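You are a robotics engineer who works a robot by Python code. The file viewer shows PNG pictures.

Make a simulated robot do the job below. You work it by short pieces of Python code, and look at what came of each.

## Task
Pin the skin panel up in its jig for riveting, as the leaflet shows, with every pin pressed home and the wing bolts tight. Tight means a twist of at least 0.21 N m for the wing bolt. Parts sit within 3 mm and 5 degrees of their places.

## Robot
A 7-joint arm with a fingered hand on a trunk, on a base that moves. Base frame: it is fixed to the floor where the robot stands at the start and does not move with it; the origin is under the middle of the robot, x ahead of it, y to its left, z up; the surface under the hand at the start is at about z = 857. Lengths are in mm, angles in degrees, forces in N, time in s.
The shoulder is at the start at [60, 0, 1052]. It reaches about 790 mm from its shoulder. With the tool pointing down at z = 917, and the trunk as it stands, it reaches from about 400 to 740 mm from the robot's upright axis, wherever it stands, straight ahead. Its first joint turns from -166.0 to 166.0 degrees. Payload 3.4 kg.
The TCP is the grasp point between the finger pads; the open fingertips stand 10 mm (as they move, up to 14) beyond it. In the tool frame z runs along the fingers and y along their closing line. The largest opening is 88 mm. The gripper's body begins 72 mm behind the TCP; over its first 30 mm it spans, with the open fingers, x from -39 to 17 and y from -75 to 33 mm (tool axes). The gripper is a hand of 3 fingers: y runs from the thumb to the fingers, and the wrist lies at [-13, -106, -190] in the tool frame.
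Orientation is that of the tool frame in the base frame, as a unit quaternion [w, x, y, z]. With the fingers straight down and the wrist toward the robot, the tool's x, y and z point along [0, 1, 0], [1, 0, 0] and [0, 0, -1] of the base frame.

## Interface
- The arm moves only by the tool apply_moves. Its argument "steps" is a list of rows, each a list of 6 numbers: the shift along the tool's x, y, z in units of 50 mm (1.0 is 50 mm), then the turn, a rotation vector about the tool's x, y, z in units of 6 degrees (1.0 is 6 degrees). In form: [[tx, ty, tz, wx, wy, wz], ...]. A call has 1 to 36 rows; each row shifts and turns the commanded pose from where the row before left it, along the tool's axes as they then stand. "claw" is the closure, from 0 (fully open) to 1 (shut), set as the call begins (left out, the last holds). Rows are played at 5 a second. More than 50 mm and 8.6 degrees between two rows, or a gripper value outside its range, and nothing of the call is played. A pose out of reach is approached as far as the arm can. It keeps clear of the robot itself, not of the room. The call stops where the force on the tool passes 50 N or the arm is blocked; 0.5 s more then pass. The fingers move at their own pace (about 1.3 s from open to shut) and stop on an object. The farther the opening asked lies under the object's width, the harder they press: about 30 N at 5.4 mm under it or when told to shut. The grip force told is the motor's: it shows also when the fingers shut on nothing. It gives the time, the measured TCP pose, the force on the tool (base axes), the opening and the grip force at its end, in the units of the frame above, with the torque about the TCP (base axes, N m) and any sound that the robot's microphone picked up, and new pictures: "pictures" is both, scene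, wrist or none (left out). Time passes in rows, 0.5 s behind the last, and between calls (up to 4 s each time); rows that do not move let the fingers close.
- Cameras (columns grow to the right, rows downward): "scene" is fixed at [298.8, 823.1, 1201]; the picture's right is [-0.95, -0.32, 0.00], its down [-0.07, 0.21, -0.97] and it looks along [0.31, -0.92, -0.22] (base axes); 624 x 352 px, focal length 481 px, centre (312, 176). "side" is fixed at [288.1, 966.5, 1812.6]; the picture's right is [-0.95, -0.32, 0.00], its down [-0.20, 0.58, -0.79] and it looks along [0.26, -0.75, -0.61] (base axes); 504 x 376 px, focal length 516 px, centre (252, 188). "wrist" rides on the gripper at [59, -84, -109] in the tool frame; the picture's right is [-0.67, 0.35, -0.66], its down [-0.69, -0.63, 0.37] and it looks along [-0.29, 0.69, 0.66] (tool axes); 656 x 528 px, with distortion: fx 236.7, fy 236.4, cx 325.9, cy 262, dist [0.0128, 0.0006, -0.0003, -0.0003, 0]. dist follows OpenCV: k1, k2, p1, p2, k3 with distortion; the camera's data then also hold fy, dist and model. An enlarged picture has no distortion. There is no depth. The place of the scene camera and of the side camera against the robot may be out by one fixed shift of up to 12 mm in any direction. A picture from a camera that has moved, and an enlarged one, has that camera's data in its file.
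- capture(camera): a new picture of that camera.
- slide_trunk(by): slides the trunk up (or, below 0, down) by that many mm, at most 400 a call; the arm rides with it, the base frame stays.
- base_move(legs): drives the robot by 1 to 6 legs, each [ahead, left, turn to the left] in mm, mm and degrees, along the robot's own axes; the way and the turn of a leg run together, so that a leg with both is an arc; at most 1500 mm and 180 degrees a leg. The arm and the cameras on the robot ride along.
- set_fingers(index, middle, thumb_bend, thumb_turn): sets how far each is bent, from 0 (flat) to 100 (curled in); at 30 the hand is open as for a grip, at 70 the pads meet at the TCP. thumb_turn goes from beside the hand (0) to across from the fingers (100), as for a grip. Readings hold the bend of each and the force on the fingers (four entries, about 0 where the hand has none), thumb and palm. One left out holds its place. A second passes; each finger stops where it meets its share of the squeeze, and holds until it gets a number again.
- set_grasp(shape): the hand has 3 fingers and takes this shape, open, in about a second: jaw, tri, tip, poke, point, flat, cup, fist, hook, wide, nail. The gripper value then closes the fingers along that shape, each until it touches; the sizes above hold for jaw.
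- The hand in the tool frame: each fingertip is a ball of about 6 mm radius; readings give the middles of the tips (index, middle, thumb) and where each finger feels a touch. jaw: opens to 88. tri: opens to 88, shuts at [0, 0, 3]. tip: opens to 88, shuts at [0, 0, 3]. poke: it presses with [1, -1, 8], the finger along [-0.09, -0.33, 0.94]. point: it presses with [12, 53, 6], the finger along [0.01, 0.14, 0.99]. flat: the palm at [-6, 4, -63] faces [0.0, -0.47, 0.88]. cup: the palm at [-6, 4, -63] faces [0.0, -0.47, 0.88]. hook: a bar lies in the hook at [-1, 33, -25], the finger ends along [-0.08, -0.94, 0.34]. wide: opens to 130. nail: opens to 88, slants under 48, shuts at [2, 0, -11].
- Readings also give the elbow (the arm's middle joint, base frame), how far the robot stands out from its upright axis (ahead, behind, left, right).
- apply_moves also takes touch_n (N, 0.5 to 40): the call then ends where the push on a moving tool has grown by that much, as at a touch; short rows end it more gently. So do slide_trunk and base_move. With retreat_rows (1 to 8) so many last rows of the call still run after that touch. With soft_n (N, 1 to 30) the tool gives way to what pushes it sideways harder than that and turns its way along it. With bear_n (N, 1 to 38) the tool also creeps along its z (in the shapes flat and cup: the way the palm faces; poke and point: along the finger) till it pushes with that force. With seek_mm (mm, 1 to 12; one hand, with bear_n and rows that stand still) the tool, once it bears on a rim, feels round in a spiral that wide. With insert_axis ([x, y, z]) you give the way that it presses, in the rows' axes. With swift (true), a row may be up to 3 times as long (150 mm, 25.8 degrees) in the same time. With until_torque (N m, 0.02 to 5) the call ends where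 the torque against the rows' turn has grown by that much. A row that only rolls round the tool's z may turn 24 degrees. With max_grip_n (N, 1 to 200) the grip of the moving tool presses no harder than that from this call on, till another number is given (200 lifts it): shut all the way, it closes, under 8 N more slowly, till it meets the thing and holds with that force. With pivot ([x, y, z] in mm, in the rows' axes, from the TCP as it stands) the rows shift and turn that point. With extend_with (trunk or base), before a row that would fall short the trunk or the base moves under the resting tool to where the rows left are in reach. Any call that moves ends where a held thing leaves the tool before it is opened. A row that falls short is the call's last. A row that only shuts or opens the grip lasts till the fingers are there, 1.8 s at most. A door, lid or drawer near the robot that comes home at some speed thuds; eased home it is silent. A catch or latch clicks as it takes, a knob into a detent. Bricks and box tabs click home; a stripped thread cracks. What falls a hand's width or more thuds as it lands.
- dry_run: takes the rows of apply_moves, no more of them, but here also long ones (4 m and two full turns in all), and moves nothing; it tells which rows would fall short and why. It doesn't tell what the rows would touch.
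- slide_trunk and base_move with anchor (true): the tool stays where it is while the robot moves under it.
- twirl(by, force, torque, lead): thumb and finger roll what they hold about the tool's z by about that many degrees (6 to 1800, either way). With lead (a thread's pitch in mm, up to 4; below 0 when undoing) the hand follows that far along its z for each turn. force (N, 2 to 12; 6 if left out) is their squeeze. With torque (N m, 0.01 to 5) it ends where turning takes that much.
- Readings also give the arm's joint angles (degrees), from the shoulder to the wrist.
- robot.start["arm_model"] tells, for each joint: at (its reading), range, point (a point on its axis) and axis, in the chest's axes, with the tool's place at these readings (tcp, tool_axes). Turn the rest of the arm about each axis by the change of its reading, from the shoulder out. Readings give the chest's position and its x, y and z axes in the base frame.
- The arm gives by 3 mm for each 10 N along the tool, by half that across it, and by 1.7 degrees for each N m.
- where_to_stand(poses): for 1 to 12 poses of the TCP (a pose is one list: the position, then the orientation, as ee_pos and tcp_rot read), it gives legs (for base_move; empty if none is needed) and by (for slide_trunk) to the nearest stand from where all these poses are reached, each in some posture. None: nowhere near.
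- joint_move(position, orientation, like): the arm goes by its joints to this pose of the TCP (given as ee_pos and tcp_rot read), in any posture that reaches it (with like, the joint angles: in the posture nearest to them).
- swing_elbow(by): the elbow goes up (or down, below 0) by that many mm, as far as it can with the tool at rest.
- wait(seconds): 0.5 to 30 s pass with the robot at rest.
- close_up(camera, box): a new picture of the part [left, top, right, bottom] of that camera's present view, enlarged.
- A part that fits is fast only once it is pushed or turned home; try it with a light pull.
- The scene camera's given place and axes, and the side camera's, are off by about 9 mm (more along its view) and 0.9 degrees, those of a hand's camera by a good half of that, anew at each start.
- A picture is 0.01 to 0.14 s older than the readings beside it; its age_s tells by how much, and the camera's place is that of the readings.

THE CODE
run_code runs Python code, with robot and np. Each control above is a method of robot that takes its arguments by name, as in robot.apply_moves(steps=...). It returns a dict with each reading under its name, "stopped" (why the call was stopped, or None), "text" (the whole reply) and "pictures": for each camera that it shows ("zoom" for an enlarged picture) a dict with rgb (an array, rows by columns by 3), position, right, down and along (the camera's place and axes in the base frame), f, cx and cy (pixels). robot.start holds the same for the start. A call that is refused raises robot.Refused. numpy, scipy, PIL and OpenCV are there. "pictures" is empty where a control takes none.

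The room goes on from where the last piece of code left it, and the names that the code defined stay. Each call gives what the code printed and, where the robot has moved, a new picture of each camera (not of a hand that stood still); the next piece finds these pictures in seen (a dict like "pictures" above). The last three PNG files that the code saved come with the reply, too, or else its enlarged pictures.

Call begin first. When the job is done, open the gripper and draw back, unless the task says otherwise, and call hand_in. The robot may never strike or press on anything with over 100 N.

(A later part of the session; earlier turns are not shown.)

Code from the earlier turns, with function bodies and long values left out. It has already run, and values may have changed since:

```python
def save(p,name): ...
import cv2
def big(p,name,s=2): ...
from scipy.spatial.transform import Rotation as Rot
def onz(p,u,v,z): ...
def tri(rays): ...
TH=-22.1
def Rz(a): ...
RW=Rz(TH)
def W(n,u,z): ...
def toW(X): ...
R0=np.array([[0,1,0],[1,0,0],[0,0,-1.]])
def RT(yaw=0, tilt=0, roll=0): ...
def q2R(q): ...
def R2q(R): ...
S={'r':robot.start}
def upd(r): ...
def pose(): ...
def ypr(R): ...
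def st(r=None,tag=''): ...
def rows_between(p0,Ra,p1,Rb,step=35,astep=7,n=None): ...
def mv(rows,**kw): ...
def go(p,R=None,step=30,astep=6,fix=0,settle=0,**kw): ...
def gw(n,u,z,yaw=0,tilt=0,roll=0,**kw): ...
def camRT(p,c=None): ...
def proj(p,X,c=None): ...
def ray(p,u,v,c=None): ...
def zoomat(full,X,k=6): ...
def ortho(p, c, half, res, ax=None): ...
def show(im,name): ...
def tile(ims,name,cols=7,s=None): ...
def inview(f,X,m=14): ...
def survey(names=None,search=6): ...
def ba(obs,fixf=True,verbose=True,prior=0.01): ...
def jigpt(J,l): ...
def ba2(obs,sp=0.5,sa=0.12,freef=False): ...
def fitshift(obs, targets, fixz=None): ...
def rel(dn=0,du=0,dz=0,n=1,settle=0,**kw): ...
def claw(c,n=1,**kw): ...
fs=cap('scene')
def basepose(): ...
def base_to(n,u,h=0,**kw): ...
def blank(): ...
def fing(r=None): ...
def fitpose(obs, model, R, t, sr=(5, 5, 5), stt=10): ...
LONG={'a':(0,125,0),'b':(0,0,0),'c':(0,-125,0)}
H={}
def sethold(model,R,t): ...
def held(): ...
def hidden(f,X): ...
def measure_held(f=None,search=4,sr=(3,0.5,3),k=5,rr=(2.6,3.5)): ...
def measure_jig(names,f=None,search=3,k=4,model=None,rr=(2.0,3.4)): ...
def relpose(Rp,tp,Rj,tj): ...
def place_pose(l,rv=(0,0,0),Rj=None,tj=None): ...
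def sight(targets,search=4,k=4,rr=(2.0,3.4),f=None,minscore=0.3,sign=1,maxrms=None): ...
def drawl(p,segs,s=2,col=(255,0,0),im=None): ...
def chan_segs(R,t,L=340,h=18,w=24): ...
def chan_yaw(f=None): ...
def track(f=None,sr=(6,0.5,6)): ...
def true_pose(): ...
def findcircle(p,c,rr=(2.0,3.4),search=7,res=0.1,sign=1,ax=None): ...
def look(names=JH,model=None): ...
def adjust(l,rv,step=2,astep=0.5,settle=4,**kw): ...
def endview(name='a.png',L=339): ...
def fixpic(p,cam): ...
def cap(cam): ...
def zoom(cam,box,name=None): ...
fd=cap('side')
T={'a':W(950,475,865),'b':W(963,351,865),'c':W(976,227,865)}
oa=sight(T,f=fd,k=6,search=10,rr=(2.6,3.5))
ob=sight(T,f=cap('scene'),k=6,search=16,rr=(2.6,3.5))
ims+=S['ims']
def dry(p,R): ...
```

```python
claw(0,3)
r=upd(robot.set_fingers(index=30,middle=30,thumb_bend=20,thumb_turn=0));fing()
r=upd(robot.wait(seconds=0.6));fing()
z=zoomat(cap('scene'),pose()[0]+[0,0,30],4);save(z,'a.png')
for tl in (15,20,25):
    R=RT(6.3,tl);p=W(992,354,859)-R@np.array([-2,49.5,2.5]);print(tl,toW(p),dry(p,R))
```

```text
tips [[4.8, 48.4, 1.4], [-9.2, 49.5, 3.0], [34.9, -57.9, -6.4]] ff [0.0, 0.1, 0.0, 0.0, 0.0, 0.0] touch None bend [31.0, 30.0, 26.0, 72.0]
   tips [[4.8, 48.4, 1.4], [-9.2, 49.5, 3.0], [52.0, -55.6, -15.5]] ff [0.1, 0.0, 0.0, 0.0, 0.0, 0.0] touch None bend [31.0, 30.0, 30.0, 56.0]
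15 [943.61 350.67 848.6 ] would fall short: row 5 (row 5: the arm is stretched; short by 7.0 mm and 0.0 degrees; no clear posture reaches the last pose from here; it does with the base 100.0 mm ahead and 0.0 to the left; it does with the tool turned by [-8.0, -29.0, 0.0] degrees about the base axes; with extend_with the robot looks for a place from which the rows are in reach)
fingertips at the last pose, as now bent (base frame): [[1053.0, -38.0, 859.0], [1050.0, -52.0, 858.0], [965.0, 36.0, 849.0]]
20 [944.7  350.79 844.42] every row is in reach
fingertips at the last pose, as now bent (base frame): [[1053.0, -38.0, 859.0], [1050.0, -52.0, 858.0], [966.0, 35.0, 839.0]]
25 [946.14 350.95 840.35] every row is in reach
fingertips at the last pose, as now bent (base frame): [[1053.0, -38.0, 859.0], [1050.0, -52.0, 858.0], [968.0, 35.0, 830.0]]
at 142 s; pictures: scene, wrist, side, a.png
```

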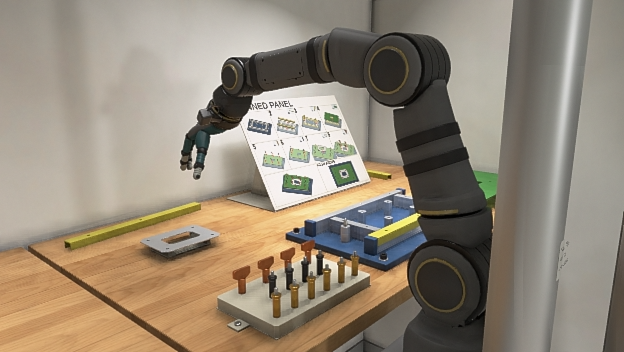

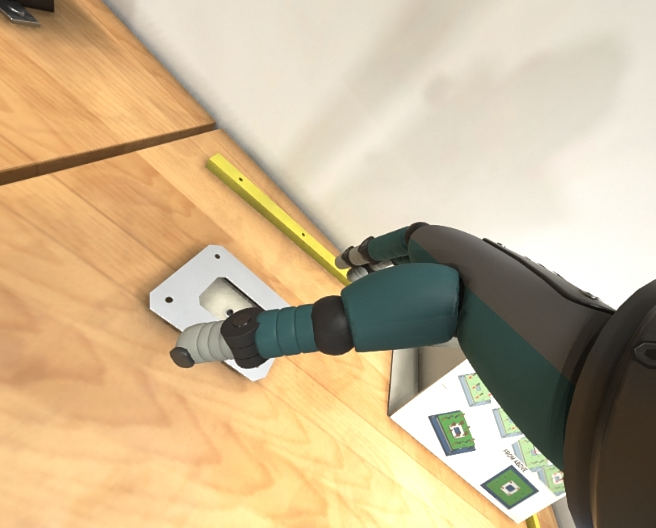

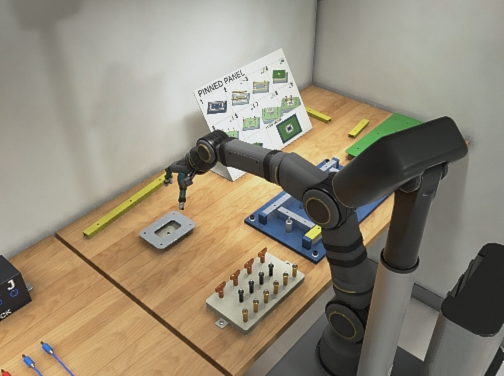

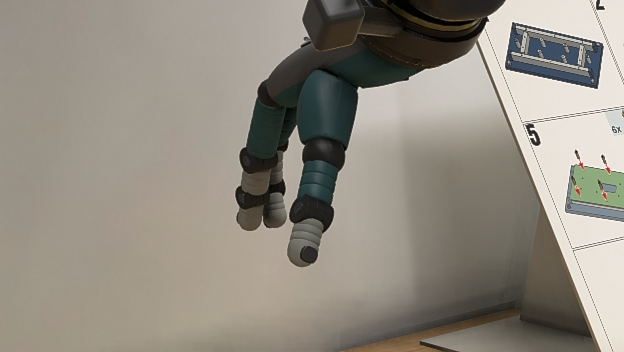

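```python
r=upd(robot.wait(seconds=3));fing()
r=upd(robot.set_grasp(shape='hook'));upd(robot.wait(seconds=2));fing()
r=upd(robot.set_fingers(index=30,middle=30));upd(robot.wait(seconds=1));fing()
z=zoomat(cap('scene'),pose()[0]+[0,0,30],4);save(z,'a.png')
for tl in (20,):
    R=RT(6.3,tl);p=W(992,354,859)-R@np.array([-2,49.5,2.5]);print(tl,toW(p),dry(p,R))
```

```text
tips [[4.8, 48.4, 1.4], [-9.2, 49.5, 3.0], [90.9, -31.0, -70.7]] ff [0.0, 0.0, 0.0, 0.0, 0.0, 0.0] touch None bend [31.0, 30.0, 24.0, 1.0]
   tips [[7.1, 27.8, -13.6], [-9.3, 31.3, -9.3], [40.8, 38.6, -35.5]] ff [0.0, 0.0, 0.0, 0.0, 0.0, 0.0] touch None bend [59.0, 53.0, 80.0, 13.0]
   tips [[4.3, 27.9, 2.8], [-8.2, 49.5, 2.4], [41.1, 39.3, -35.4]] ff [0.0, 0.0, 0.1, 0.1, 0.1, 0.0] touch None bend [51.0, 30.0, 80.0, 20.0]
20 [944.7  350.79 844.42] every row is in reach
fingertips at the last pose, as now bent (base frame): [[1034.0, -34.0, 851.0], [1050.0, -52.0, 858.0], [1042.0, 2.0, 891.0]]
at 151 s; pictures: scene, wrist, side, a.png
```

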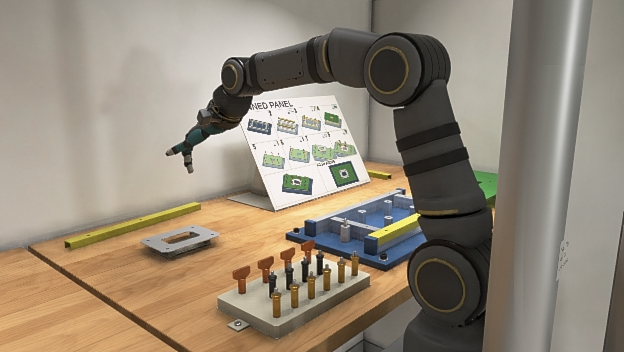

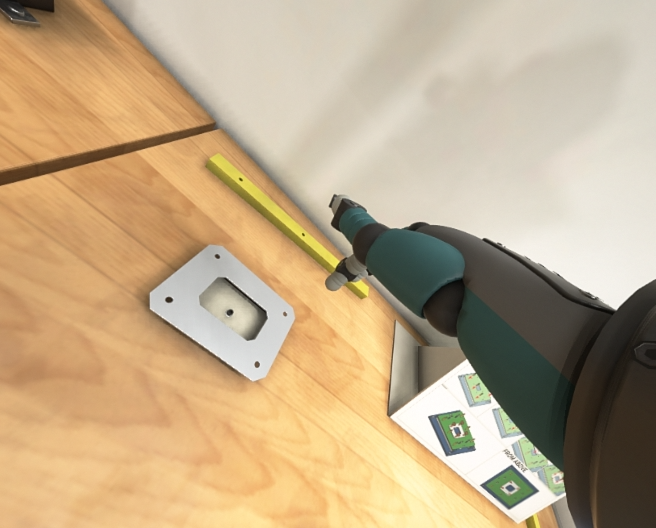

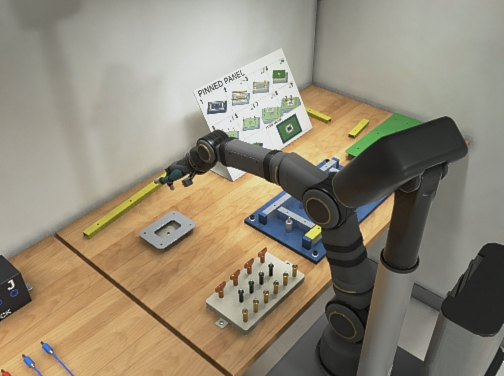

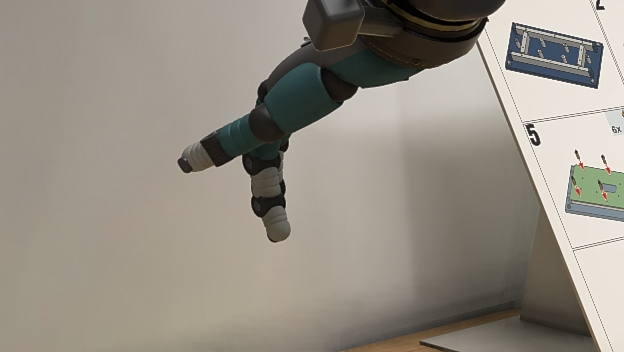

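```python
r=upd(robot.set_fingers(index=30,middle=30));upd(robot.wait(seconds=1));fing()
FT=np.array([-2,49.5,2.5])
def tipgo(n,u,z,yaw,tilt,**kw):
    R=RT(yaw,tilt);return go(W(n,u,z)-R@FT,R,**kw)
tipgo(930,348,950,6.3,15,step=20);st()
tipgo(990,354,900,6.3,20,step=15,settle=1,touch_n=8);st();print(S['r']['joint angles'],S['r']['elbow'],S['r']['trunk travel left (down, up)'])
z=zoomat(cap('scene'),W(960,350,890),4);save(z,'a.png')
```

```text
tips [[5.2, 48.9, 2.1], [-8.2, 49.5, 2.4], [41.1, 39.3, -35.4]] ff [0.1, 0.0, 0.0, 0.0, 0.0, 0.0] touch None bend [30.0, 30.0, 80.0, 22.0]
 W [880.2 345.8 938.5] ypr [ 6.2 14.7  0.2] F [ 0.4  0.2 -1. ] M [ 0.04 -0.01 -0.01] w 37.9 gf 0.1 stop: None 
 W [944.1 348.5 885.4] ypr [ 6.3 20.1 -0.5] F [-1.3  1.2  0.5] M [ 0.01 -0.04  0.01] w 37.9 gf 0.0 stop: None 
[3.3, 67.6, 6.0, 27.7, 5.3, 28.4, -13.4] [555.5, 121.9, 1020.4] [-427.0, 163.0]
at 160 s; pictures: scene, wrist, side, a.png
```

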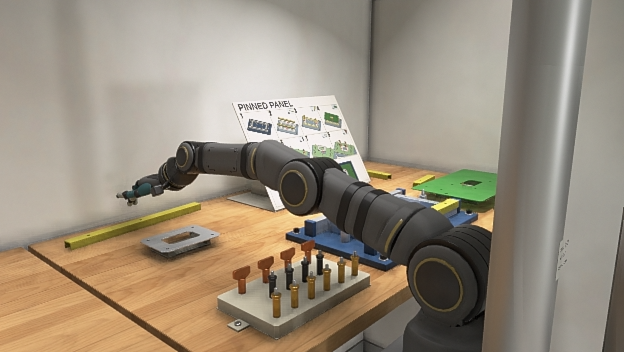

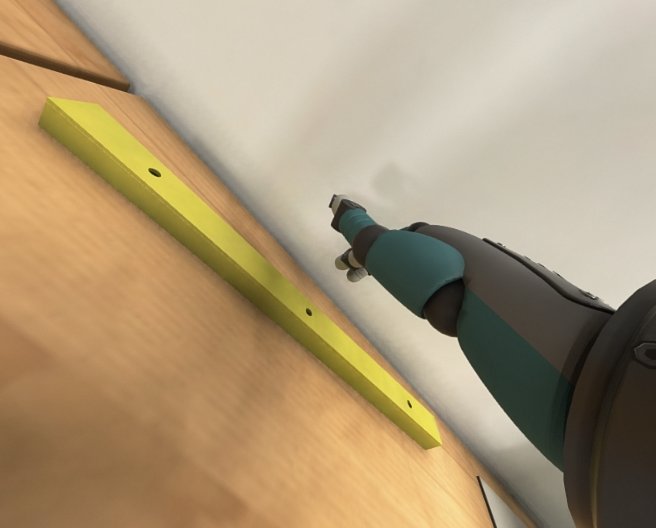

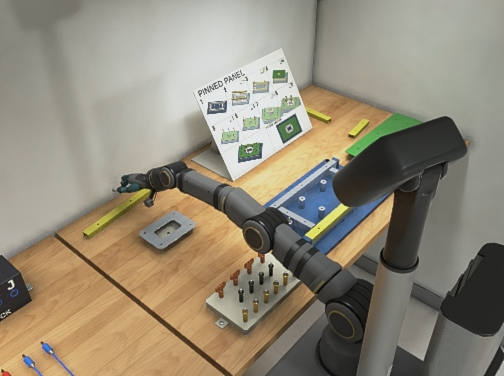

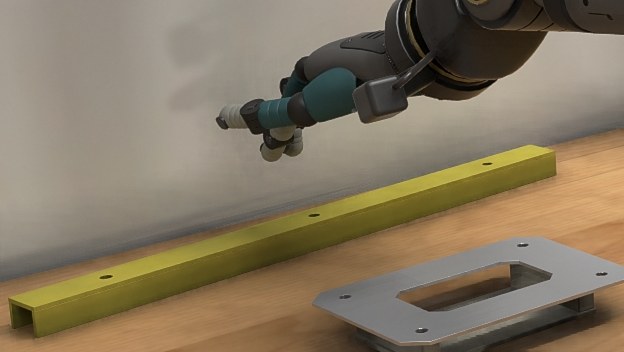

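```python
r=tipgo(989,354,861,6.3,20,step=4,touch_n=4);st();print(r['joint angles'],r['elbow'])
z1=zoomat(cap('scene'),W(900,350,890),3)
if not r['stopped']:
    r=tipgo(965,351.5,861,6.3,17,step=2,touch_n=8);st();fing()
    if not r['stopped']: r=tipgo(905,345,861,6.3,8,step=4,touch_n=8);st();fing()
z=zoomat(cap('scene'),W(900,350,890),3);tile([z1['rgb'],z['rgb']],'a.png')
```

```text
W [943.7 352.3 848.7] ypr [ 6.3 20.3  0.3] F [-0.4  0.1  0.1] M [0.01 0.02 0.  ] w 37.9 gf 0.1 stop: None 
[4.0, 67.5, 7.5, 34.9, 6.0, 21.4, -15.0] [556.4, 119.6, 1022.5]
 W [914.9 348.3 847.5] ypr [ 6.1 16.7  0.2] F [ 0.4 -0.4  0.5] M [0.03 0.03 0.  ] w 39.3 gf 0.4 stop: None 
   tips [[3.4, 42.8, 4.2], [-8.2, 49.5, 2.4], [41.1, 39.3, -35.4]] ff [0.8, 0.0, 0.1, 0.0, 0.1, 0.0] touch [[3.6, 32.8, -9.3], None, None] bend [35.0, 30.0, 80.0, 22.0]
 W [854.8 340.1 857.1] ypr [ 6.5  8.2 -0.2] F [ 0.5  0.  -0.1] M [-0.01 -0.01  0.01] w 38.7 gf 0.1 stop: None 
   tips [[4.5, 49.3, 1.9], [-8.2, 49.5, 2.4], [41.1, 39.3, -35.4]] ff [0.0, 0.1, 0.0, 0.0, 0.0, 0.0] touch None bend [30.0, 30.0, 80.0, 22.0]
at 170 s; pictures: scene, wrist, side, a.png
```

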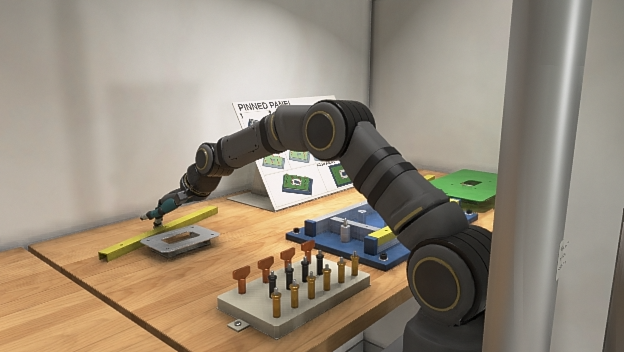

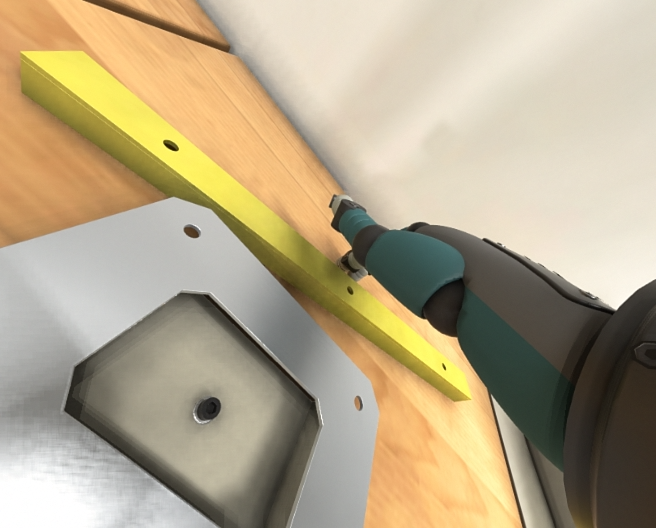

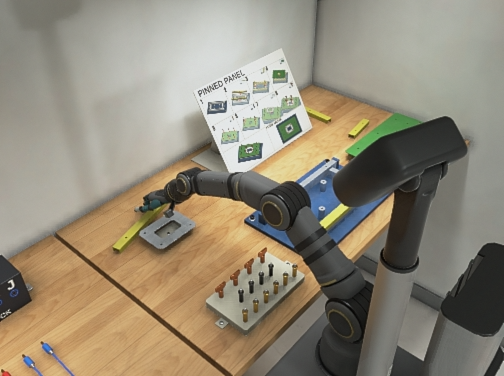

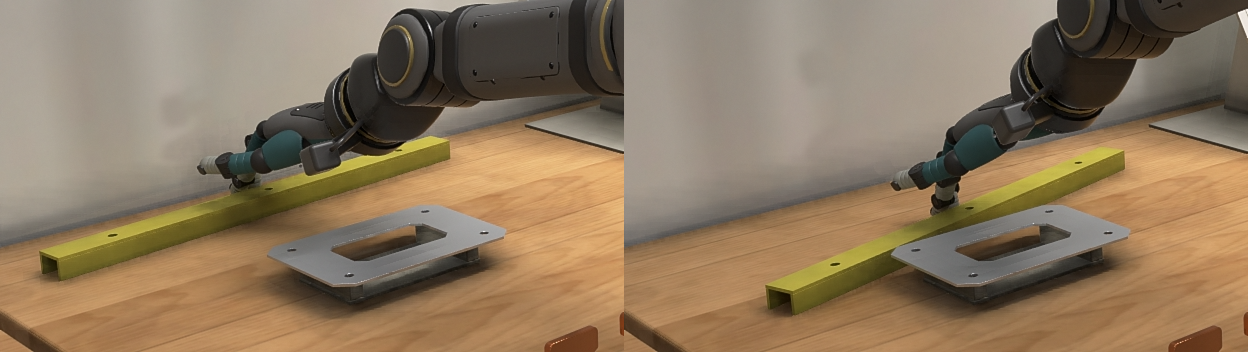

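```python
rel(dn=6,dz=10,n=2);rel(dn=-10,dz=90,n=4)
r=upd(robot.set_grasp(shape='jaw'));upd(robot.wait(seconds=3));claw(0.5,3);fing()
fd=cap('side');z=zoomat(fd,W(885,345,868),4);im,_=ortho(z,W(870,345,868),(90,190),0.4);show(im,'a.png')
```

```text
tips [[4.9, 27.2, 3.9], [-9.7, 27.8, 2.4], [-0.2, -27.9, 2.5]] ff [0.1, 0.0, 0.0, 0.0, 0.0, 0.0] touch None bend [50.0, 50.0, 50.0, 100.0]
at 178 s; pictures: scene, wrist, side, a.png
```

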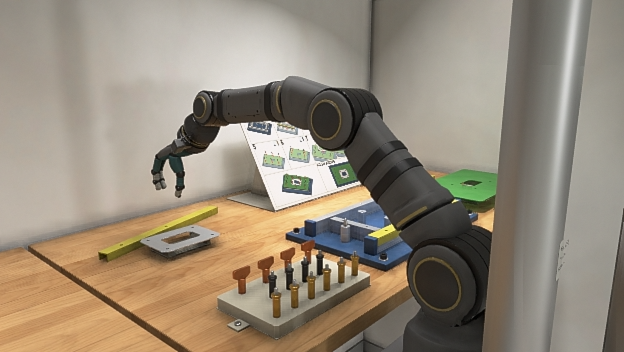

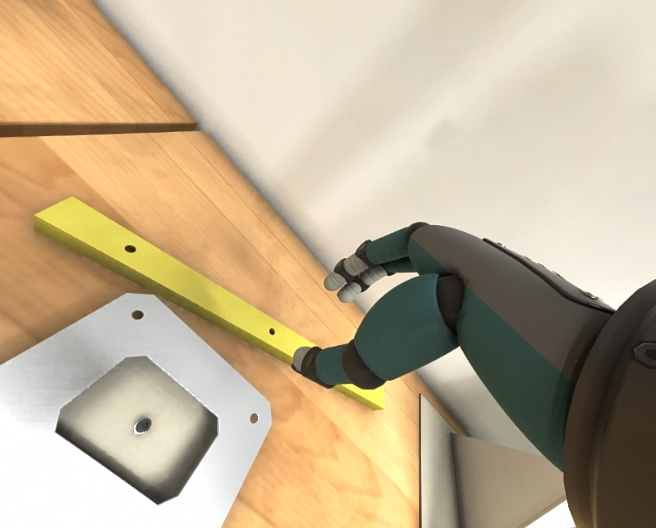

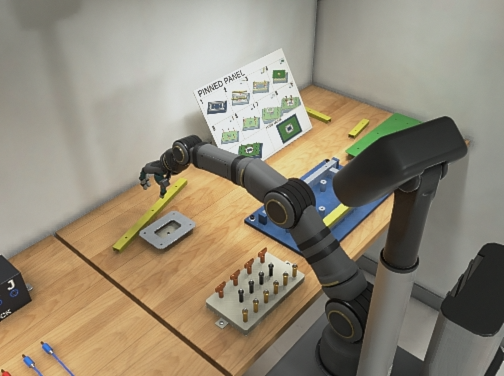

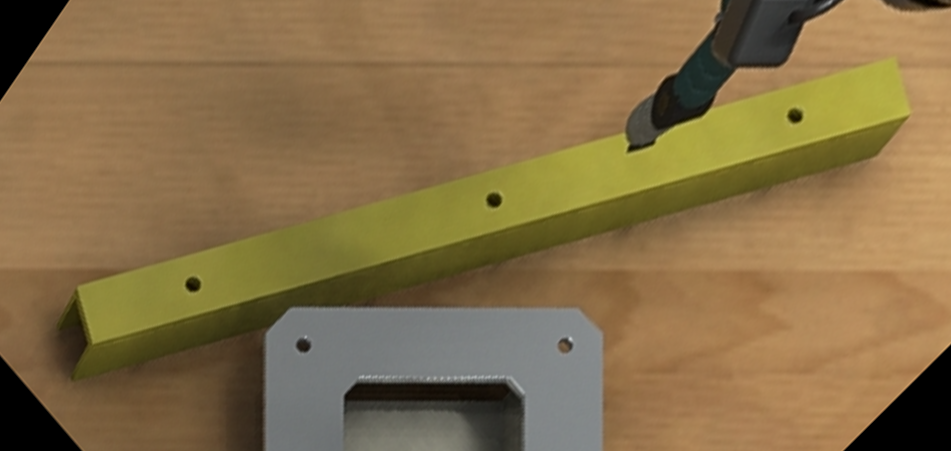

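```python
claw(0.56,2)
t_=dry(W(880,337.4,862),RT(15.7,3));print(t_)
if 'every row' in t_:
    gw(880,337.4,895,15.7,3,step=15,settle=1);st()
    sethold(LONG,Rz(TH+15.7),W(880,337.4,868));Rp,tp=measure_held(search=6.5,sr=(0.2,0.2,3));print(toW(tp),np.degrees(Rot.from_matrix(RW.T@Rp).as_rotvec()))
    w=toW(tp);yw=np.degrees(Rot.from_matrix(RW.T@Rp).as_rotvec())[2]
    r=gw(w[0],w[1],862,yw,3,step=3,touch_n=3);st();fing()
show(np.hstack(S['ims']),'a.png')
```

```text
every row is in reach
fingertips at the last pose, as now bent (base frame): [[968.0, -19.0, 861.0], [966.0, -33.0, 861.0], [917.0, -18.0, 859.0]]
 W [880.2 334.8 894.7] ypr [15.5  3.2  0.1] F [ 0.   1.2 -0.3] M [-0.01 -0.03 -0.01] w 39.6 gf 0.0 stop: None 
held ['a', 'b', 'c'] t_tool [ 2.91 -1.64 27.44] rms 0.006
[879.26 337.58 867.22] [ 0.01  0.   15.67]
 W [880.4 338.5 862.4] ypr [15.6  2.6 -0.2] F [-0.2 -0.7  0.1] M [ 0.01 -0.03 -0.02] w 39.6 gf 0.0 stop: None 
   tips [[5.1, 25.2, 3.1], [-8.0, 24.5, 3.7], [0.0, -26.3, 1.7]] ff [0.0, 0.0, 0.0, 0.0, 0.1, 0.0] touch None bend [53.0, 53.0, 51.0, 100.0]
at 183 s; pictures: scene, wrist, side, a.png
```

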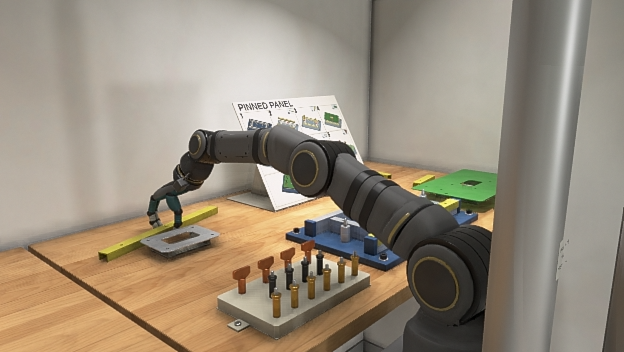

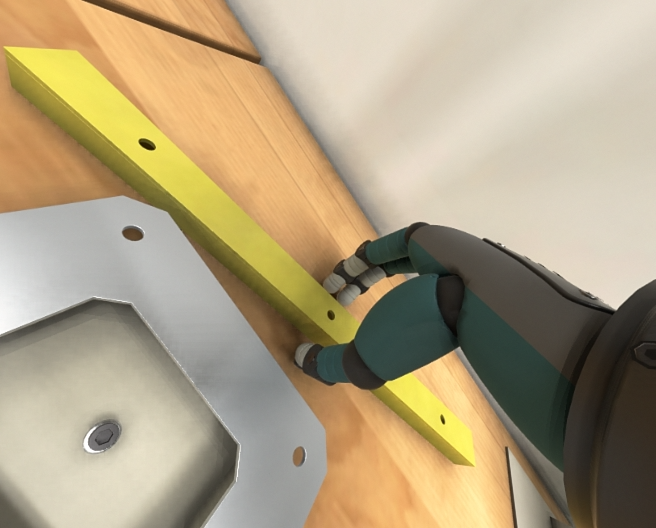

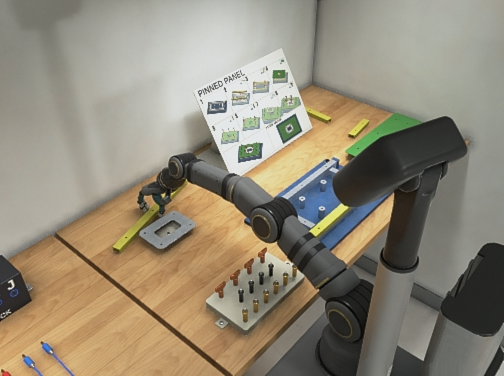

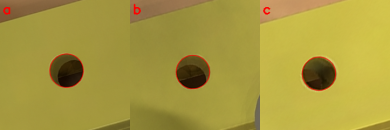

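```python
r=claw(1,5,max_grip_n=25);st();fing()
rel(dz=8,n=2);rel(dn=-10,dz=40,n=4,settle=3);st()
p,Rt=pose();sethold(LONG,Rz(TH+15.7),p+Rt@np.array([-1,-1.7,-4]));track()
gw(740,340,975,0,3,step=12,astep=1.5);
base_to(20,330);base_to(20,0);st();fing()
upd(robot.wait(seconds=2));track()
go(*place_pose((80.5,0,40),(0,10,0)),step=6,astep=1,settle=8);st()
NF=['B1','B2','B3','sL1','sL2','p1','p2','p3','p4','sR1']
look(NF);show(np.hstack(S['ims'][:9]),'a.png')
```

```text
W [880.5 338.5 862.1] ypr [15.6  2.6 -0.2] F [-0.5  0.2  0.3] M [-0.01 -0.01  0.03] w 18.1 gf 25.4 stop: None 
   tips [[2.9, 15.7, 3.1], [-8.4, 14.8, 2.7], [0.1, -14.6, 2.1]] ff [15.4, 8.1, 0.0, 0.1, 23.2, 0.0] touch [[3.5, 11.9, 3.5], [-9.0, 11.7, 3.2], [-0.3, -12.0, 2.2]] bend [62.0, 62.0, 61.0, 100.0]
 W [867.4 337.7 911.3] ypr [15.5  2.6 -0.2] F [ 0.1  0.2 -1.1] M [ 0.03 -0.01 -0.03] w 16.3 gf 25.2 stop: None 
held ['a', 'b', 'c'] t_tool [-1.08 -0.51 -4.53] rms 0.002
base [ 19.  327.7   0.6] None
base [24.1  0.6  0.5] None
 W [608.    5.3 973.9] ypr [ 0.7  3.  -0.1] F [ 0.3 -0.4 -1.3] M [ 0.   -0.01  0.  ] w 16.2 gf 24.7 stop: None 
   tips [[7.8, 12.4, 3.1], [-7.6, 14.0, 3.0], [1.2, -17.6, 2.2]] ff [16.2, 7.5, 0.0, 0.0, 23.8, 0.0] touch [[8.1, 11.1, 3.1], [-8.2, 11.6, 3.2], [1.7, -13.2, 1.2]] bend [63.0, 63.0, 60.0, 100.0]
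held ['a', 'b', 'c'] t_tool [-0.82 -0.79 -4.6 ] rms 0.049
 W [613.   -2.9 931.2] ypr [-7.1 -7.  -4.3] F [-0.1  0.3 -1.1] M [-0.01 -0.01 -0.01] w 16.3 gf 25.8 stop: None 
held ['b'] t_tool [-2.86 -1.39 -5.41] rms 0.001
jig ['B1', 'p2'] shift [-0.18 -0.21 -1.36] rot [-0.01  0.01  0.03] rms 0.005
REL [80.61 -0.77 41.76] [-0.02 10.07 -0.04]
at 201 s; pictures: scene, wrist, side, a.png
```

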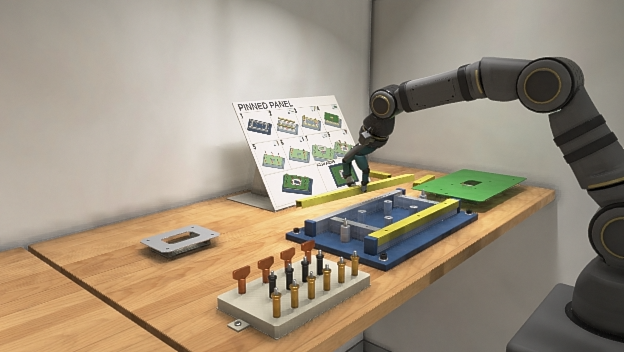

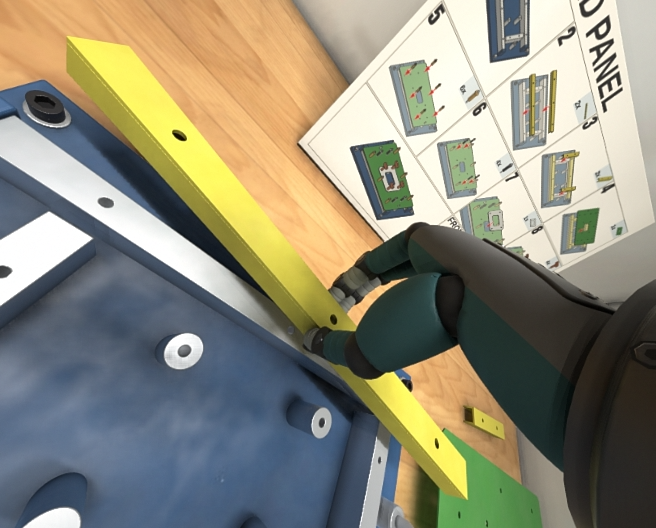

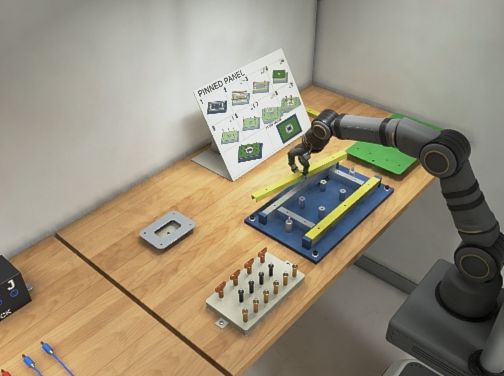

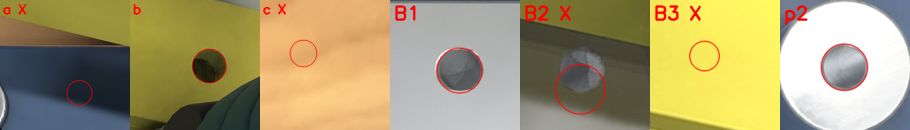

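```python
def chan_yaw(f=None):
    f=f or cap('wrist');p,Rt=pose();S['ax']=(Rt[:,1],Rt[:,0])
    d=findcircle(f,p+Rt@np.array([123,0,-4.]),rr=(2.7,3.5),search=36,res=0.3);S['ax']=None
    return Rt.T@(d['X']-p),round(d['score'],2)
for i in range(10):
    r=upd(robot.wait(seconds=0.5));print(r['clock'],chan_yaw(),r['finger forces'],r['grip_width'],r['grasp_force'])
```

```text
201.7 (array([124.27,  19.37,  -4.  ]), np.float64(0.78)) [17.3, 8.7, 0.0, 0.1, 23.9, 0.1] 16.3 24.6
202.2 (array([123.61,  12.62,  -4.  ]), np.float64(0.77)) [15.8, 9.1, 0.0, 0.1, 24.2, 0.0] 16.3 25.2
202.7 (array([123.54,   9.99,  -4.  ]), np.float64(0.78)) [15.7, 9.3, 0.1, 0.1, 24.2, 0.0] 16.3 25.5
203.2 (array([123.51,   9.86,  -4.  ]), np.float64(0.78)) [15.9, 9.2, 0.0, 0.0, 24.1, 0.0] 16.3 25.5
203.8 (array([123.5 ,   9.84,  -4.  ]), np.float64(0.78)) [15.7, 9.2, 0.1, 0.1, 24.1, 0.1] 16.3 25.3
204.3 (array([123.49,   9.81,  -4.  ]), np.float64(0.78)) [15.7, 9.3, 0.1, 0.1, 24.1, 0.1] 16.3 25.0
204.8 (array([124.57,  -1.89,  -4.  ]), np.float64(0.81)) [14.6, 9.7, 0.0, 0.0, 23.9, 0.1] 16.3 24.8
205.3 (array([124.87,  -9.2 ,  -4.  ]), np.float64(0.84)) [11.7, 9.7, 0.1, 0.1, 21.3, 0.0] 16.1 24.9
205.8 (array([124.06,  11.87,  -4.  ]), np.float64(0.78)) [15.3, 6.9, 0.0, 0.0, 22.3, 0.0] 17.2 24.9
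206.3 (array([130.98, -13.01,  -4.  ]), np.float64(0.89)) [14.2, 9.3, 0.0, 0.0, 23.6, 0.0] 17.2 25.1
at 206 s; pictures: scene, wrist, side
```

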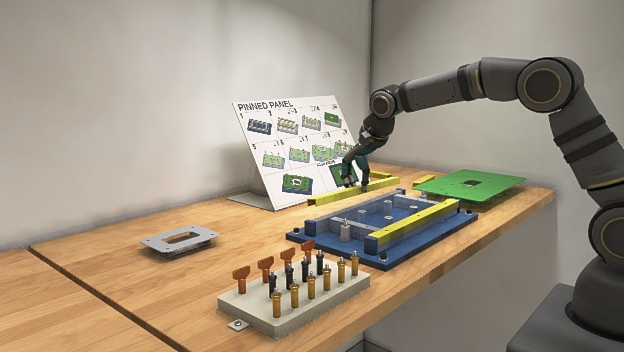

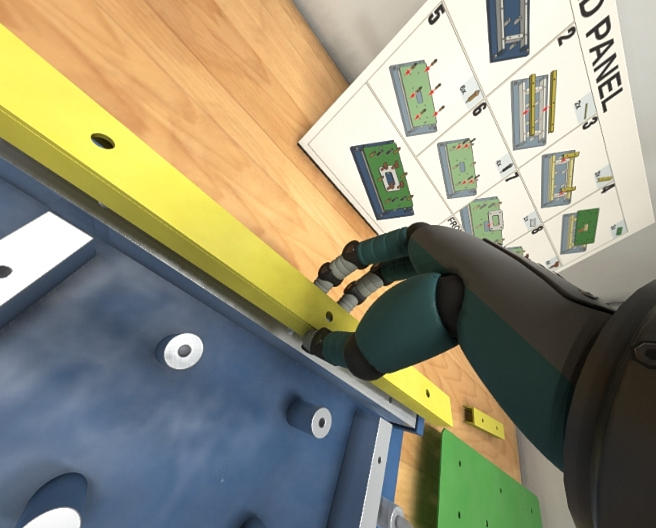

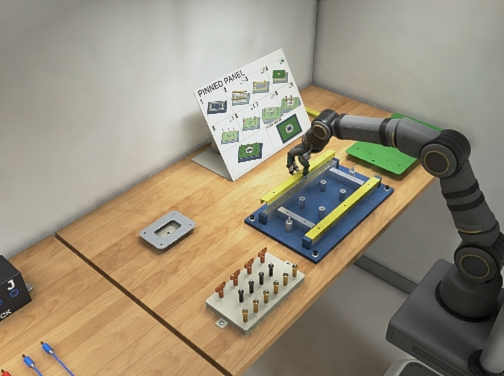

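```python
r=mv([[0]*6]*2,max_grip_n=12);st();fing()
for i in range(8):
    r=upd(robot.wait(seconds=0.5));print(r['clock'],chan_yaw(),r['finger forces'],r['grip_width'],r['grasp_force'])
z=zoomat(cap('scene'),pose()[0],3);save(z,'a.png');fing()
```

```text
W [613.   -2.9 931.2] ypr [-7.1 -7.  -4.3] F [ 0.4 -0.1 -1.3] M [ 0.    0.02 -0.01] w 19.3 gf 12.4 stop: None 
   tips [[7.0, 15.3, 2.9], [-10.5, 14.3, 3.2], [0.8, -16.2, 1.9]] ff [7.2, 4.5, 0.0, 0.0, 11.7, 0.0] touch [[6.5, 11.9, 3.7], [-11.0, 12.4, 3.3], [0.4, -11.8, 1.8]] bend [62.0, 61.0, 61.0, 100.0]
207.9 (array([127.57,   9.6 ,  -4.  ]), np.float64(0.78)) [7.2, 4.3, 0.1, 0.0, 11.5, 0.1] 19.3 12.3
208.4 (array([127.42,   9.41,  -4.  ]), np.float64(0.79)) [6.6, 3.8, 0.1, 0.0, 10.4, 0.0] 18.4 12.3
208.9 (array([127.51,   9.51,  -4.  ]), np.float64(0.79)) [6.6, 3.8, 0.0, 0.0, 10.6, 0.0] 18.4 12.0
209.4 (array([127.37,   8.  ,  -4.  ]), np.float64(0.79)) [6.5, 4.4, 0.0, 0.0, 10.8, 0.0] 19.2 11.7
209.9 (array([127.48,   7.94,  -4.  ]), np.float64(0.79)) [6.5, 4.3, 0.0, 0.0, 10.8, 0.0] 19.4 12.4
210.4 (array([127.46,   7.92,  -4.  ]), np.float64(0.78)) [6.5, 4.3, 0.0, 0.0, 10.8, 0.0] 19.4 11.7
210.9 (array([127.48,   7.94,  -4.  ]), np.float64(0.78)) [6.5, 4.4, 0.1, 0.0, 10.8, 0.1] 19.4 12.0
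211.4 (array([127.46,   7.93,  -4.  ]), np.float64(0.78)) [6.5, 4.3, 0.1, 0.1, 10.7, 0.0] 19.4 11.5
   tips [[4.2, 15.3, 2.9], [-10.5, 14.3, 3.2], [-0.5, -16.1, 1.6]] ff [6.5, 4.3, 0.1, 0.1, 10.7, 0.0] touch [[5.0, 11.9, 2.2], [-10.7, 10.4, 2.8], [0.4, -11.8, 2.3]] bend [62.0, 61.0, 61.0, 100.0]
at 211 s; pictures: scene, wrist, side, a.png
```

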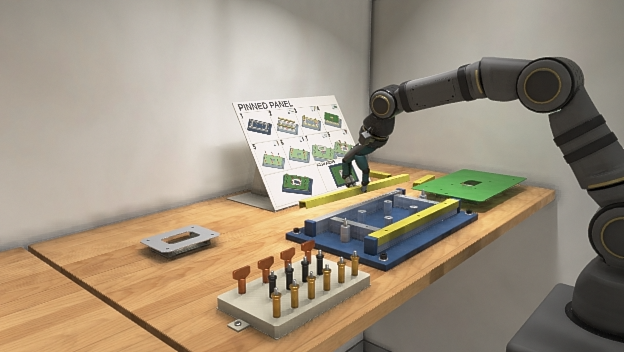

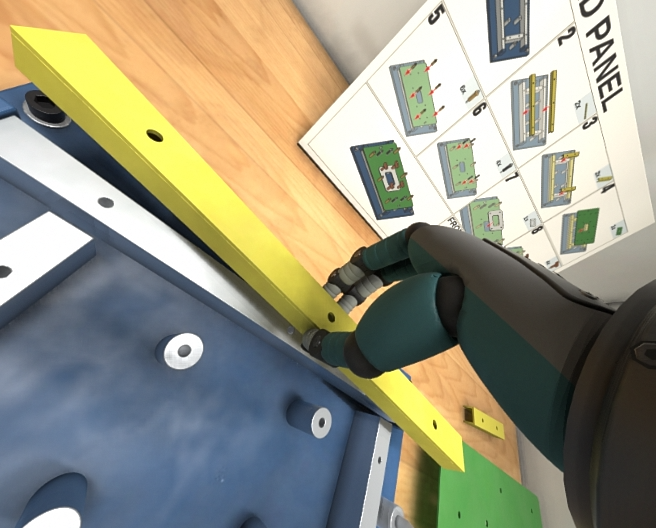

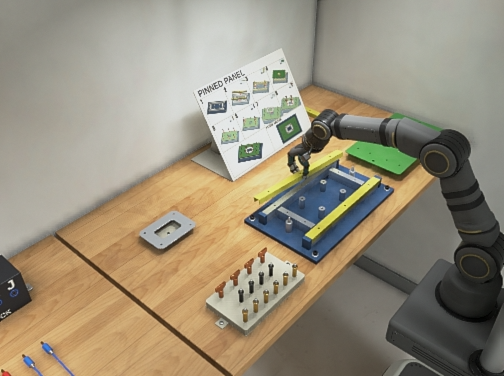

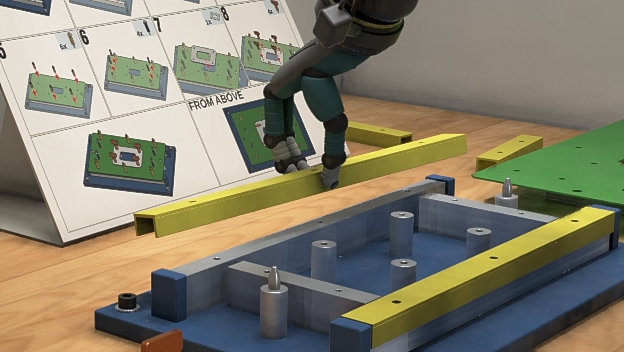

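```python
POLY=np.array([(298,345),(312,325),(352,330),(372,300),(335,312),(318,290),(350,255),(410,218),(490,232),(615,295),(656,270),(656,528),(560,528),(555,470),(455,358),(375,385),(330,370)],np.float32)
def _hid(f,X):
    u,v=proj(f,X);return cv2.pointPolygonTest(POLY,(float(u),float(v)),True)>-4
def track(f=None,sr=(6,0.5,6)):
    f=f or cap('wrist');R,t=held()
    ob={}
    for k_,v in H['model'].items():
        X=t+R@np.array(v,float)
        if not inview(f,X): continue
        d=findcircle(f,X,rr=(2.6,3.5),search=4 if np.linalg.norm(v)<20 else (10 if np.linalg.norm(v)<60 else 26),res=0.3);d['p']=f
        if d['score']>0.5: ob[k_]=d
    if len(ob)>=2:
        R,t,e=fitpose(ob,H['model'],R,t,sr=(6,0.3,10),stt=0.3);sethold(H['model'],R,t)
    return measure_held(f,search=6.5,sr=sr)
p,Rt=pose();Rh=R0.T@Rot.from_euler('z',-3,degrees=True).as_matrix()@Rot.from_euler('y',3,degrees=True).as_matrix();H.update(R=Rh,t=np.array([0,0,-4.5]))
NF=['B1','sL1','sL2','p1','p2','p3','p4','sR2']
look(NF);ims=S['ims']
adjust((80.5,0,32),(0,10,0),step=2,astep=0.6,settle=8);st()
look(NF);ims+=S['ims'];tile(ims,'b.png',cols=9)
Rt_,tt_=true_pose()
z=zoomat(fs,tt_+Rt_@[0,160,-15],6);show(drawl(z,chan_segs(Rt_,tt_,339,16),s=1),'a.png')
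```

```text
held ['a', 'b', 'c'] t_tool [-1.49 -0.47 -4.19] rms 0.037
jig ['B1', 'p2', 'p4', 'sR2'] shift [-0.24 -0.19 -1.38] rot [ 0.03  0.02 -0.  ] rms 0.043
REL [81.57  0.45 40.36] [-0.64  9.98 -8.17]
 W [611.8  -2.7 923.3] ypr [ 1.1 -7.2 -3.2] F [ 0.6 -0.4 -0.7] M [ 0.01  0.03 -0.02] w 19.1 gf 11.9 stop: None 
held ['a', 'b', 'c'] t_tool [-1.48 -1.13 -4.23] rms 0.001
jig ['sL2', 'p1', 'p2', 'p4', 'sR2'] shift [-0.46  0.32 -1.26] rot [ 0.04 -0.02  0.04] rms 0.038
REL [80.09 -0.07 32.39] [-1.45 10.04  1.03]
at 216 s; pictures: scene, wrist, side, b.png, a.png
```

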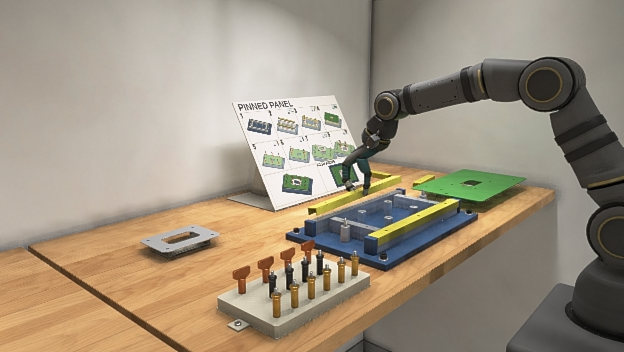

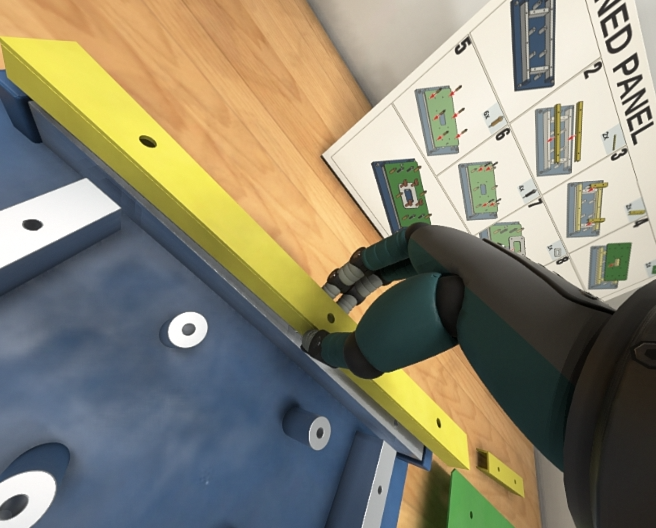

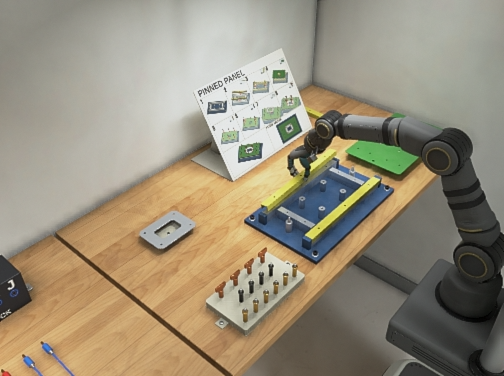

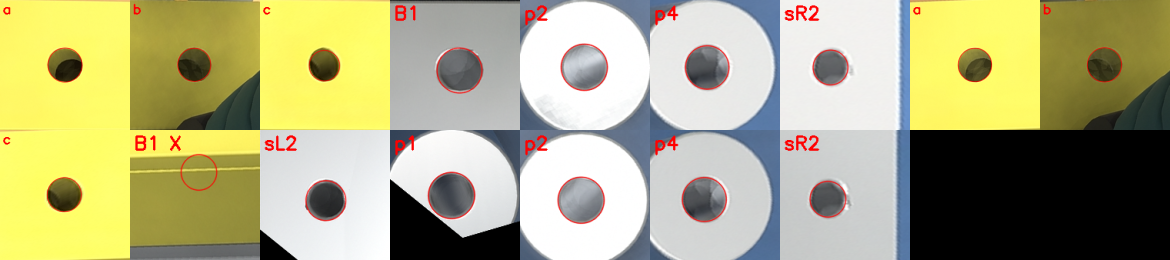

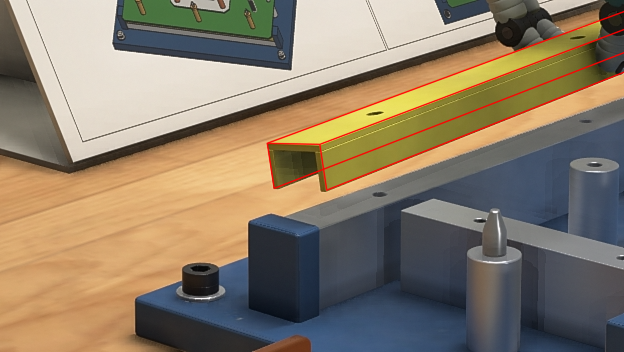

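```python
adjust((81.5,0,22),(0,10,0));look(NF)
l,rv=S['l'],S['rv']
if abs(rv[0])<0.8 and abs(rv[2])<1.0:
    adjust((81.5,0,11),(0,10,0),step=1,settle=0,touch_n=2.5);st();look(NF)
endview()
```

```text
held ['a', 'b', 'c'] t_tool [-1.48 -1.15 -4.23] rms 0.004
jig ['p2', 'p4', 'sR2'] shift [ 0.77 -0.54 -0.69] rot [ 0.09 -0.    0.  ] rms 0.035
REL [81.6  -0.28 22.2 ] [ 0.43  9.98 -0.09]
STOPPED stopped in row 10: the force on the tool changed by as much as was asked; the commanded pose now lies on the row's line, as far along as the tool got
 W [613.4  -3.  909.2] ypr [ 0.  -7.2 -1.5] F [-0.2 -0.7 -0.7] M [0.01 0.   0.02] w 19.2 gf 12.2 stop: stopped in row 10: the force on the tool changed by as much as was asked; the commanded pose now lies on the row's line, as far along as the tool got 
held ['a', 'b', 'c'] t_tool [-1.12 -1.   -4.25] rms 0.005
jig ['sL2', 'p2', 'p4', 'sR2'] shift [-0.84  0.09  1.08] rot [ 0.08 -0.   -0.08] rms 0.04
REL [82.17  0.39 15.93] [-0.25 10.18 -1.67]
at 221 s; pictures: scene, wrist, side, a.png
```

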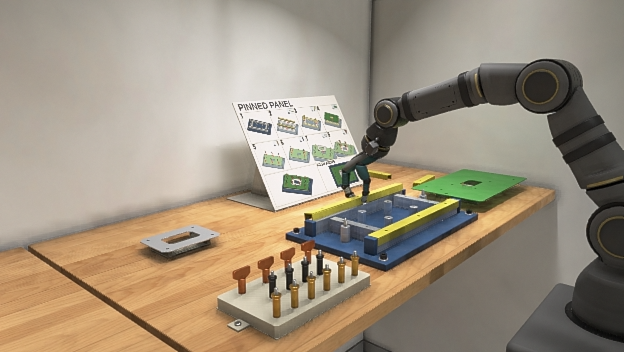

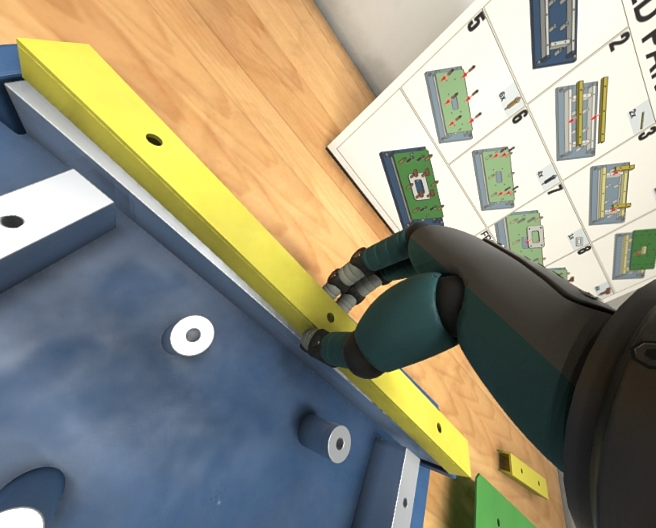

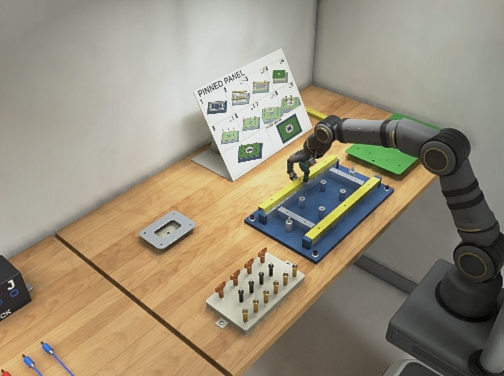

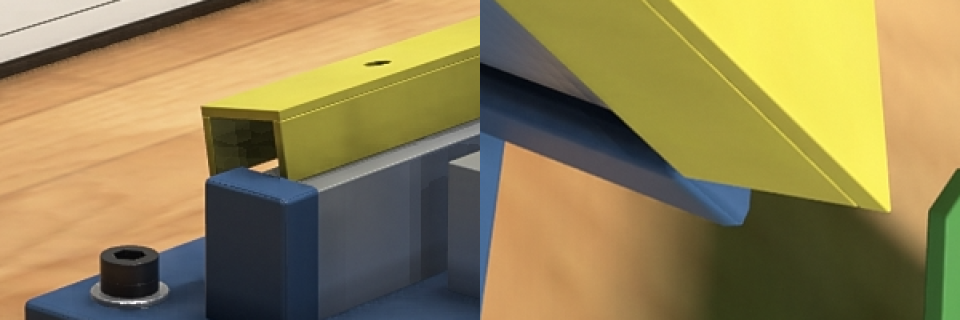

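```python
r=rel(dn=-1,du=-0.3,dz=-2.2,n=3,settle=1);st()
r=rel(dn=-4,n=6,settle=3);st()
look(NF);endview()
```

```text
W [613.4  -1.5 905.1] ypr [ 0.  -7.2 -1.5] F [0.  1.  0.3] M [0.   0.02 0.  ] w 19.2 gf 12.1 stop: None 
 W [608.7  -3.3 905.5] ypr [ 0.  -7.2 -1.5] F [ 1.7  1.  -1.1] M [ 0.   -0.03  0.03] w 19.3 gf 11.6 stop: None 
held ['a', 'b', 'c'] t_tool [-1.28 -0.75 -4.3 ] rms 0.001
jig ['sL2', 'p2', 'p4', 'sR2'] shift [-0.24  0.36  0.23] rot [ 0.07 -0.   -0.06] rms 0.04
REL [77.13 -0.49 13.1 ] [ 0.26 10.09  0.01]
at 223 s; pictures: scene, wrist, side, a.png
```

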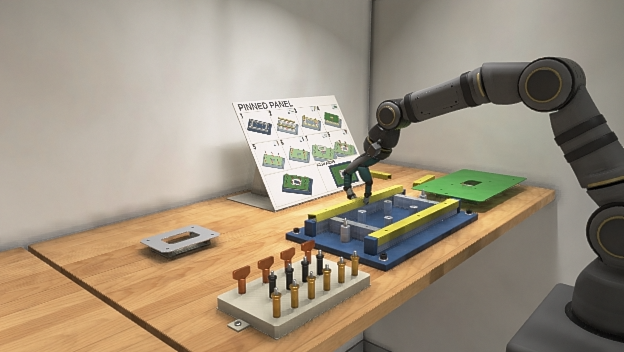

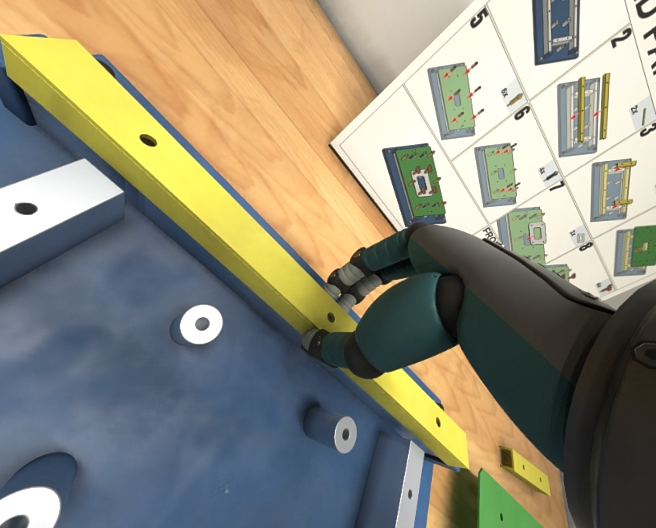

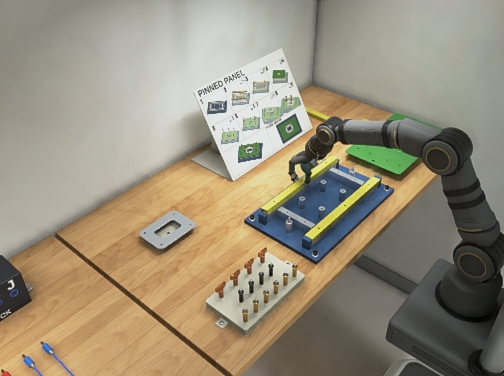

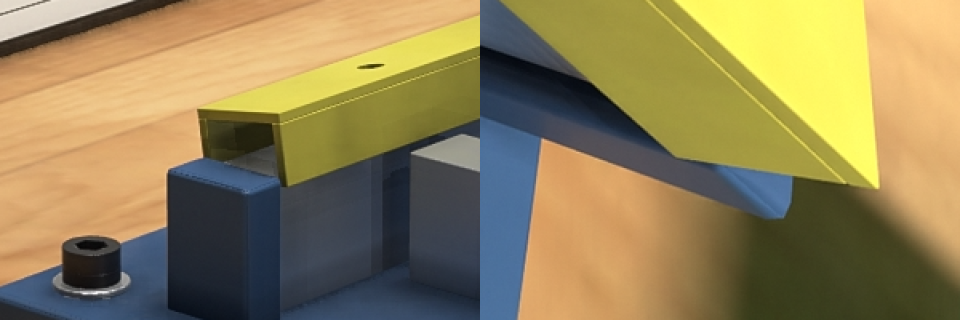

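```python
adjust((75,-0.1,10.5),(0,0,0),step=1,astep=1,settle=1,touch_n=8);st()
r=rel(dz=-12,n=12,touch_n=6);st()
look(NF);endview()
```

```text
W [607.   -3.1 903.5] ypr [ 0.3  2.8 -2. ] F [ 0.2  2.  -1.1] M [ 0.01 -0.02  0.  ] w 19.3 gf 12.3 stop: None 
 W [606.6  -3.8 894.3] ypr [ 0.5  3.  -2.2] F [-1.   1.7  1.9] M [ 0.02 -0.    0.02] w 19.3 gf 11.7 stop: None 
held ['a', 'b', 'c'] t_tool [-1.17 -1.06 -4.54] rms 0.0
jig ['B1', 'sL2', 'p2', 'p4', 'sR2'] shift [-1.29 -0.18 -1.53] rot [ 0.05 -2.31  0.01] rms 0.268
REL [75.1  -0.34  0.77] [-0.04  2.31  0.  ]
at 229 s; pictures: scene, wrist, side, a.png
```

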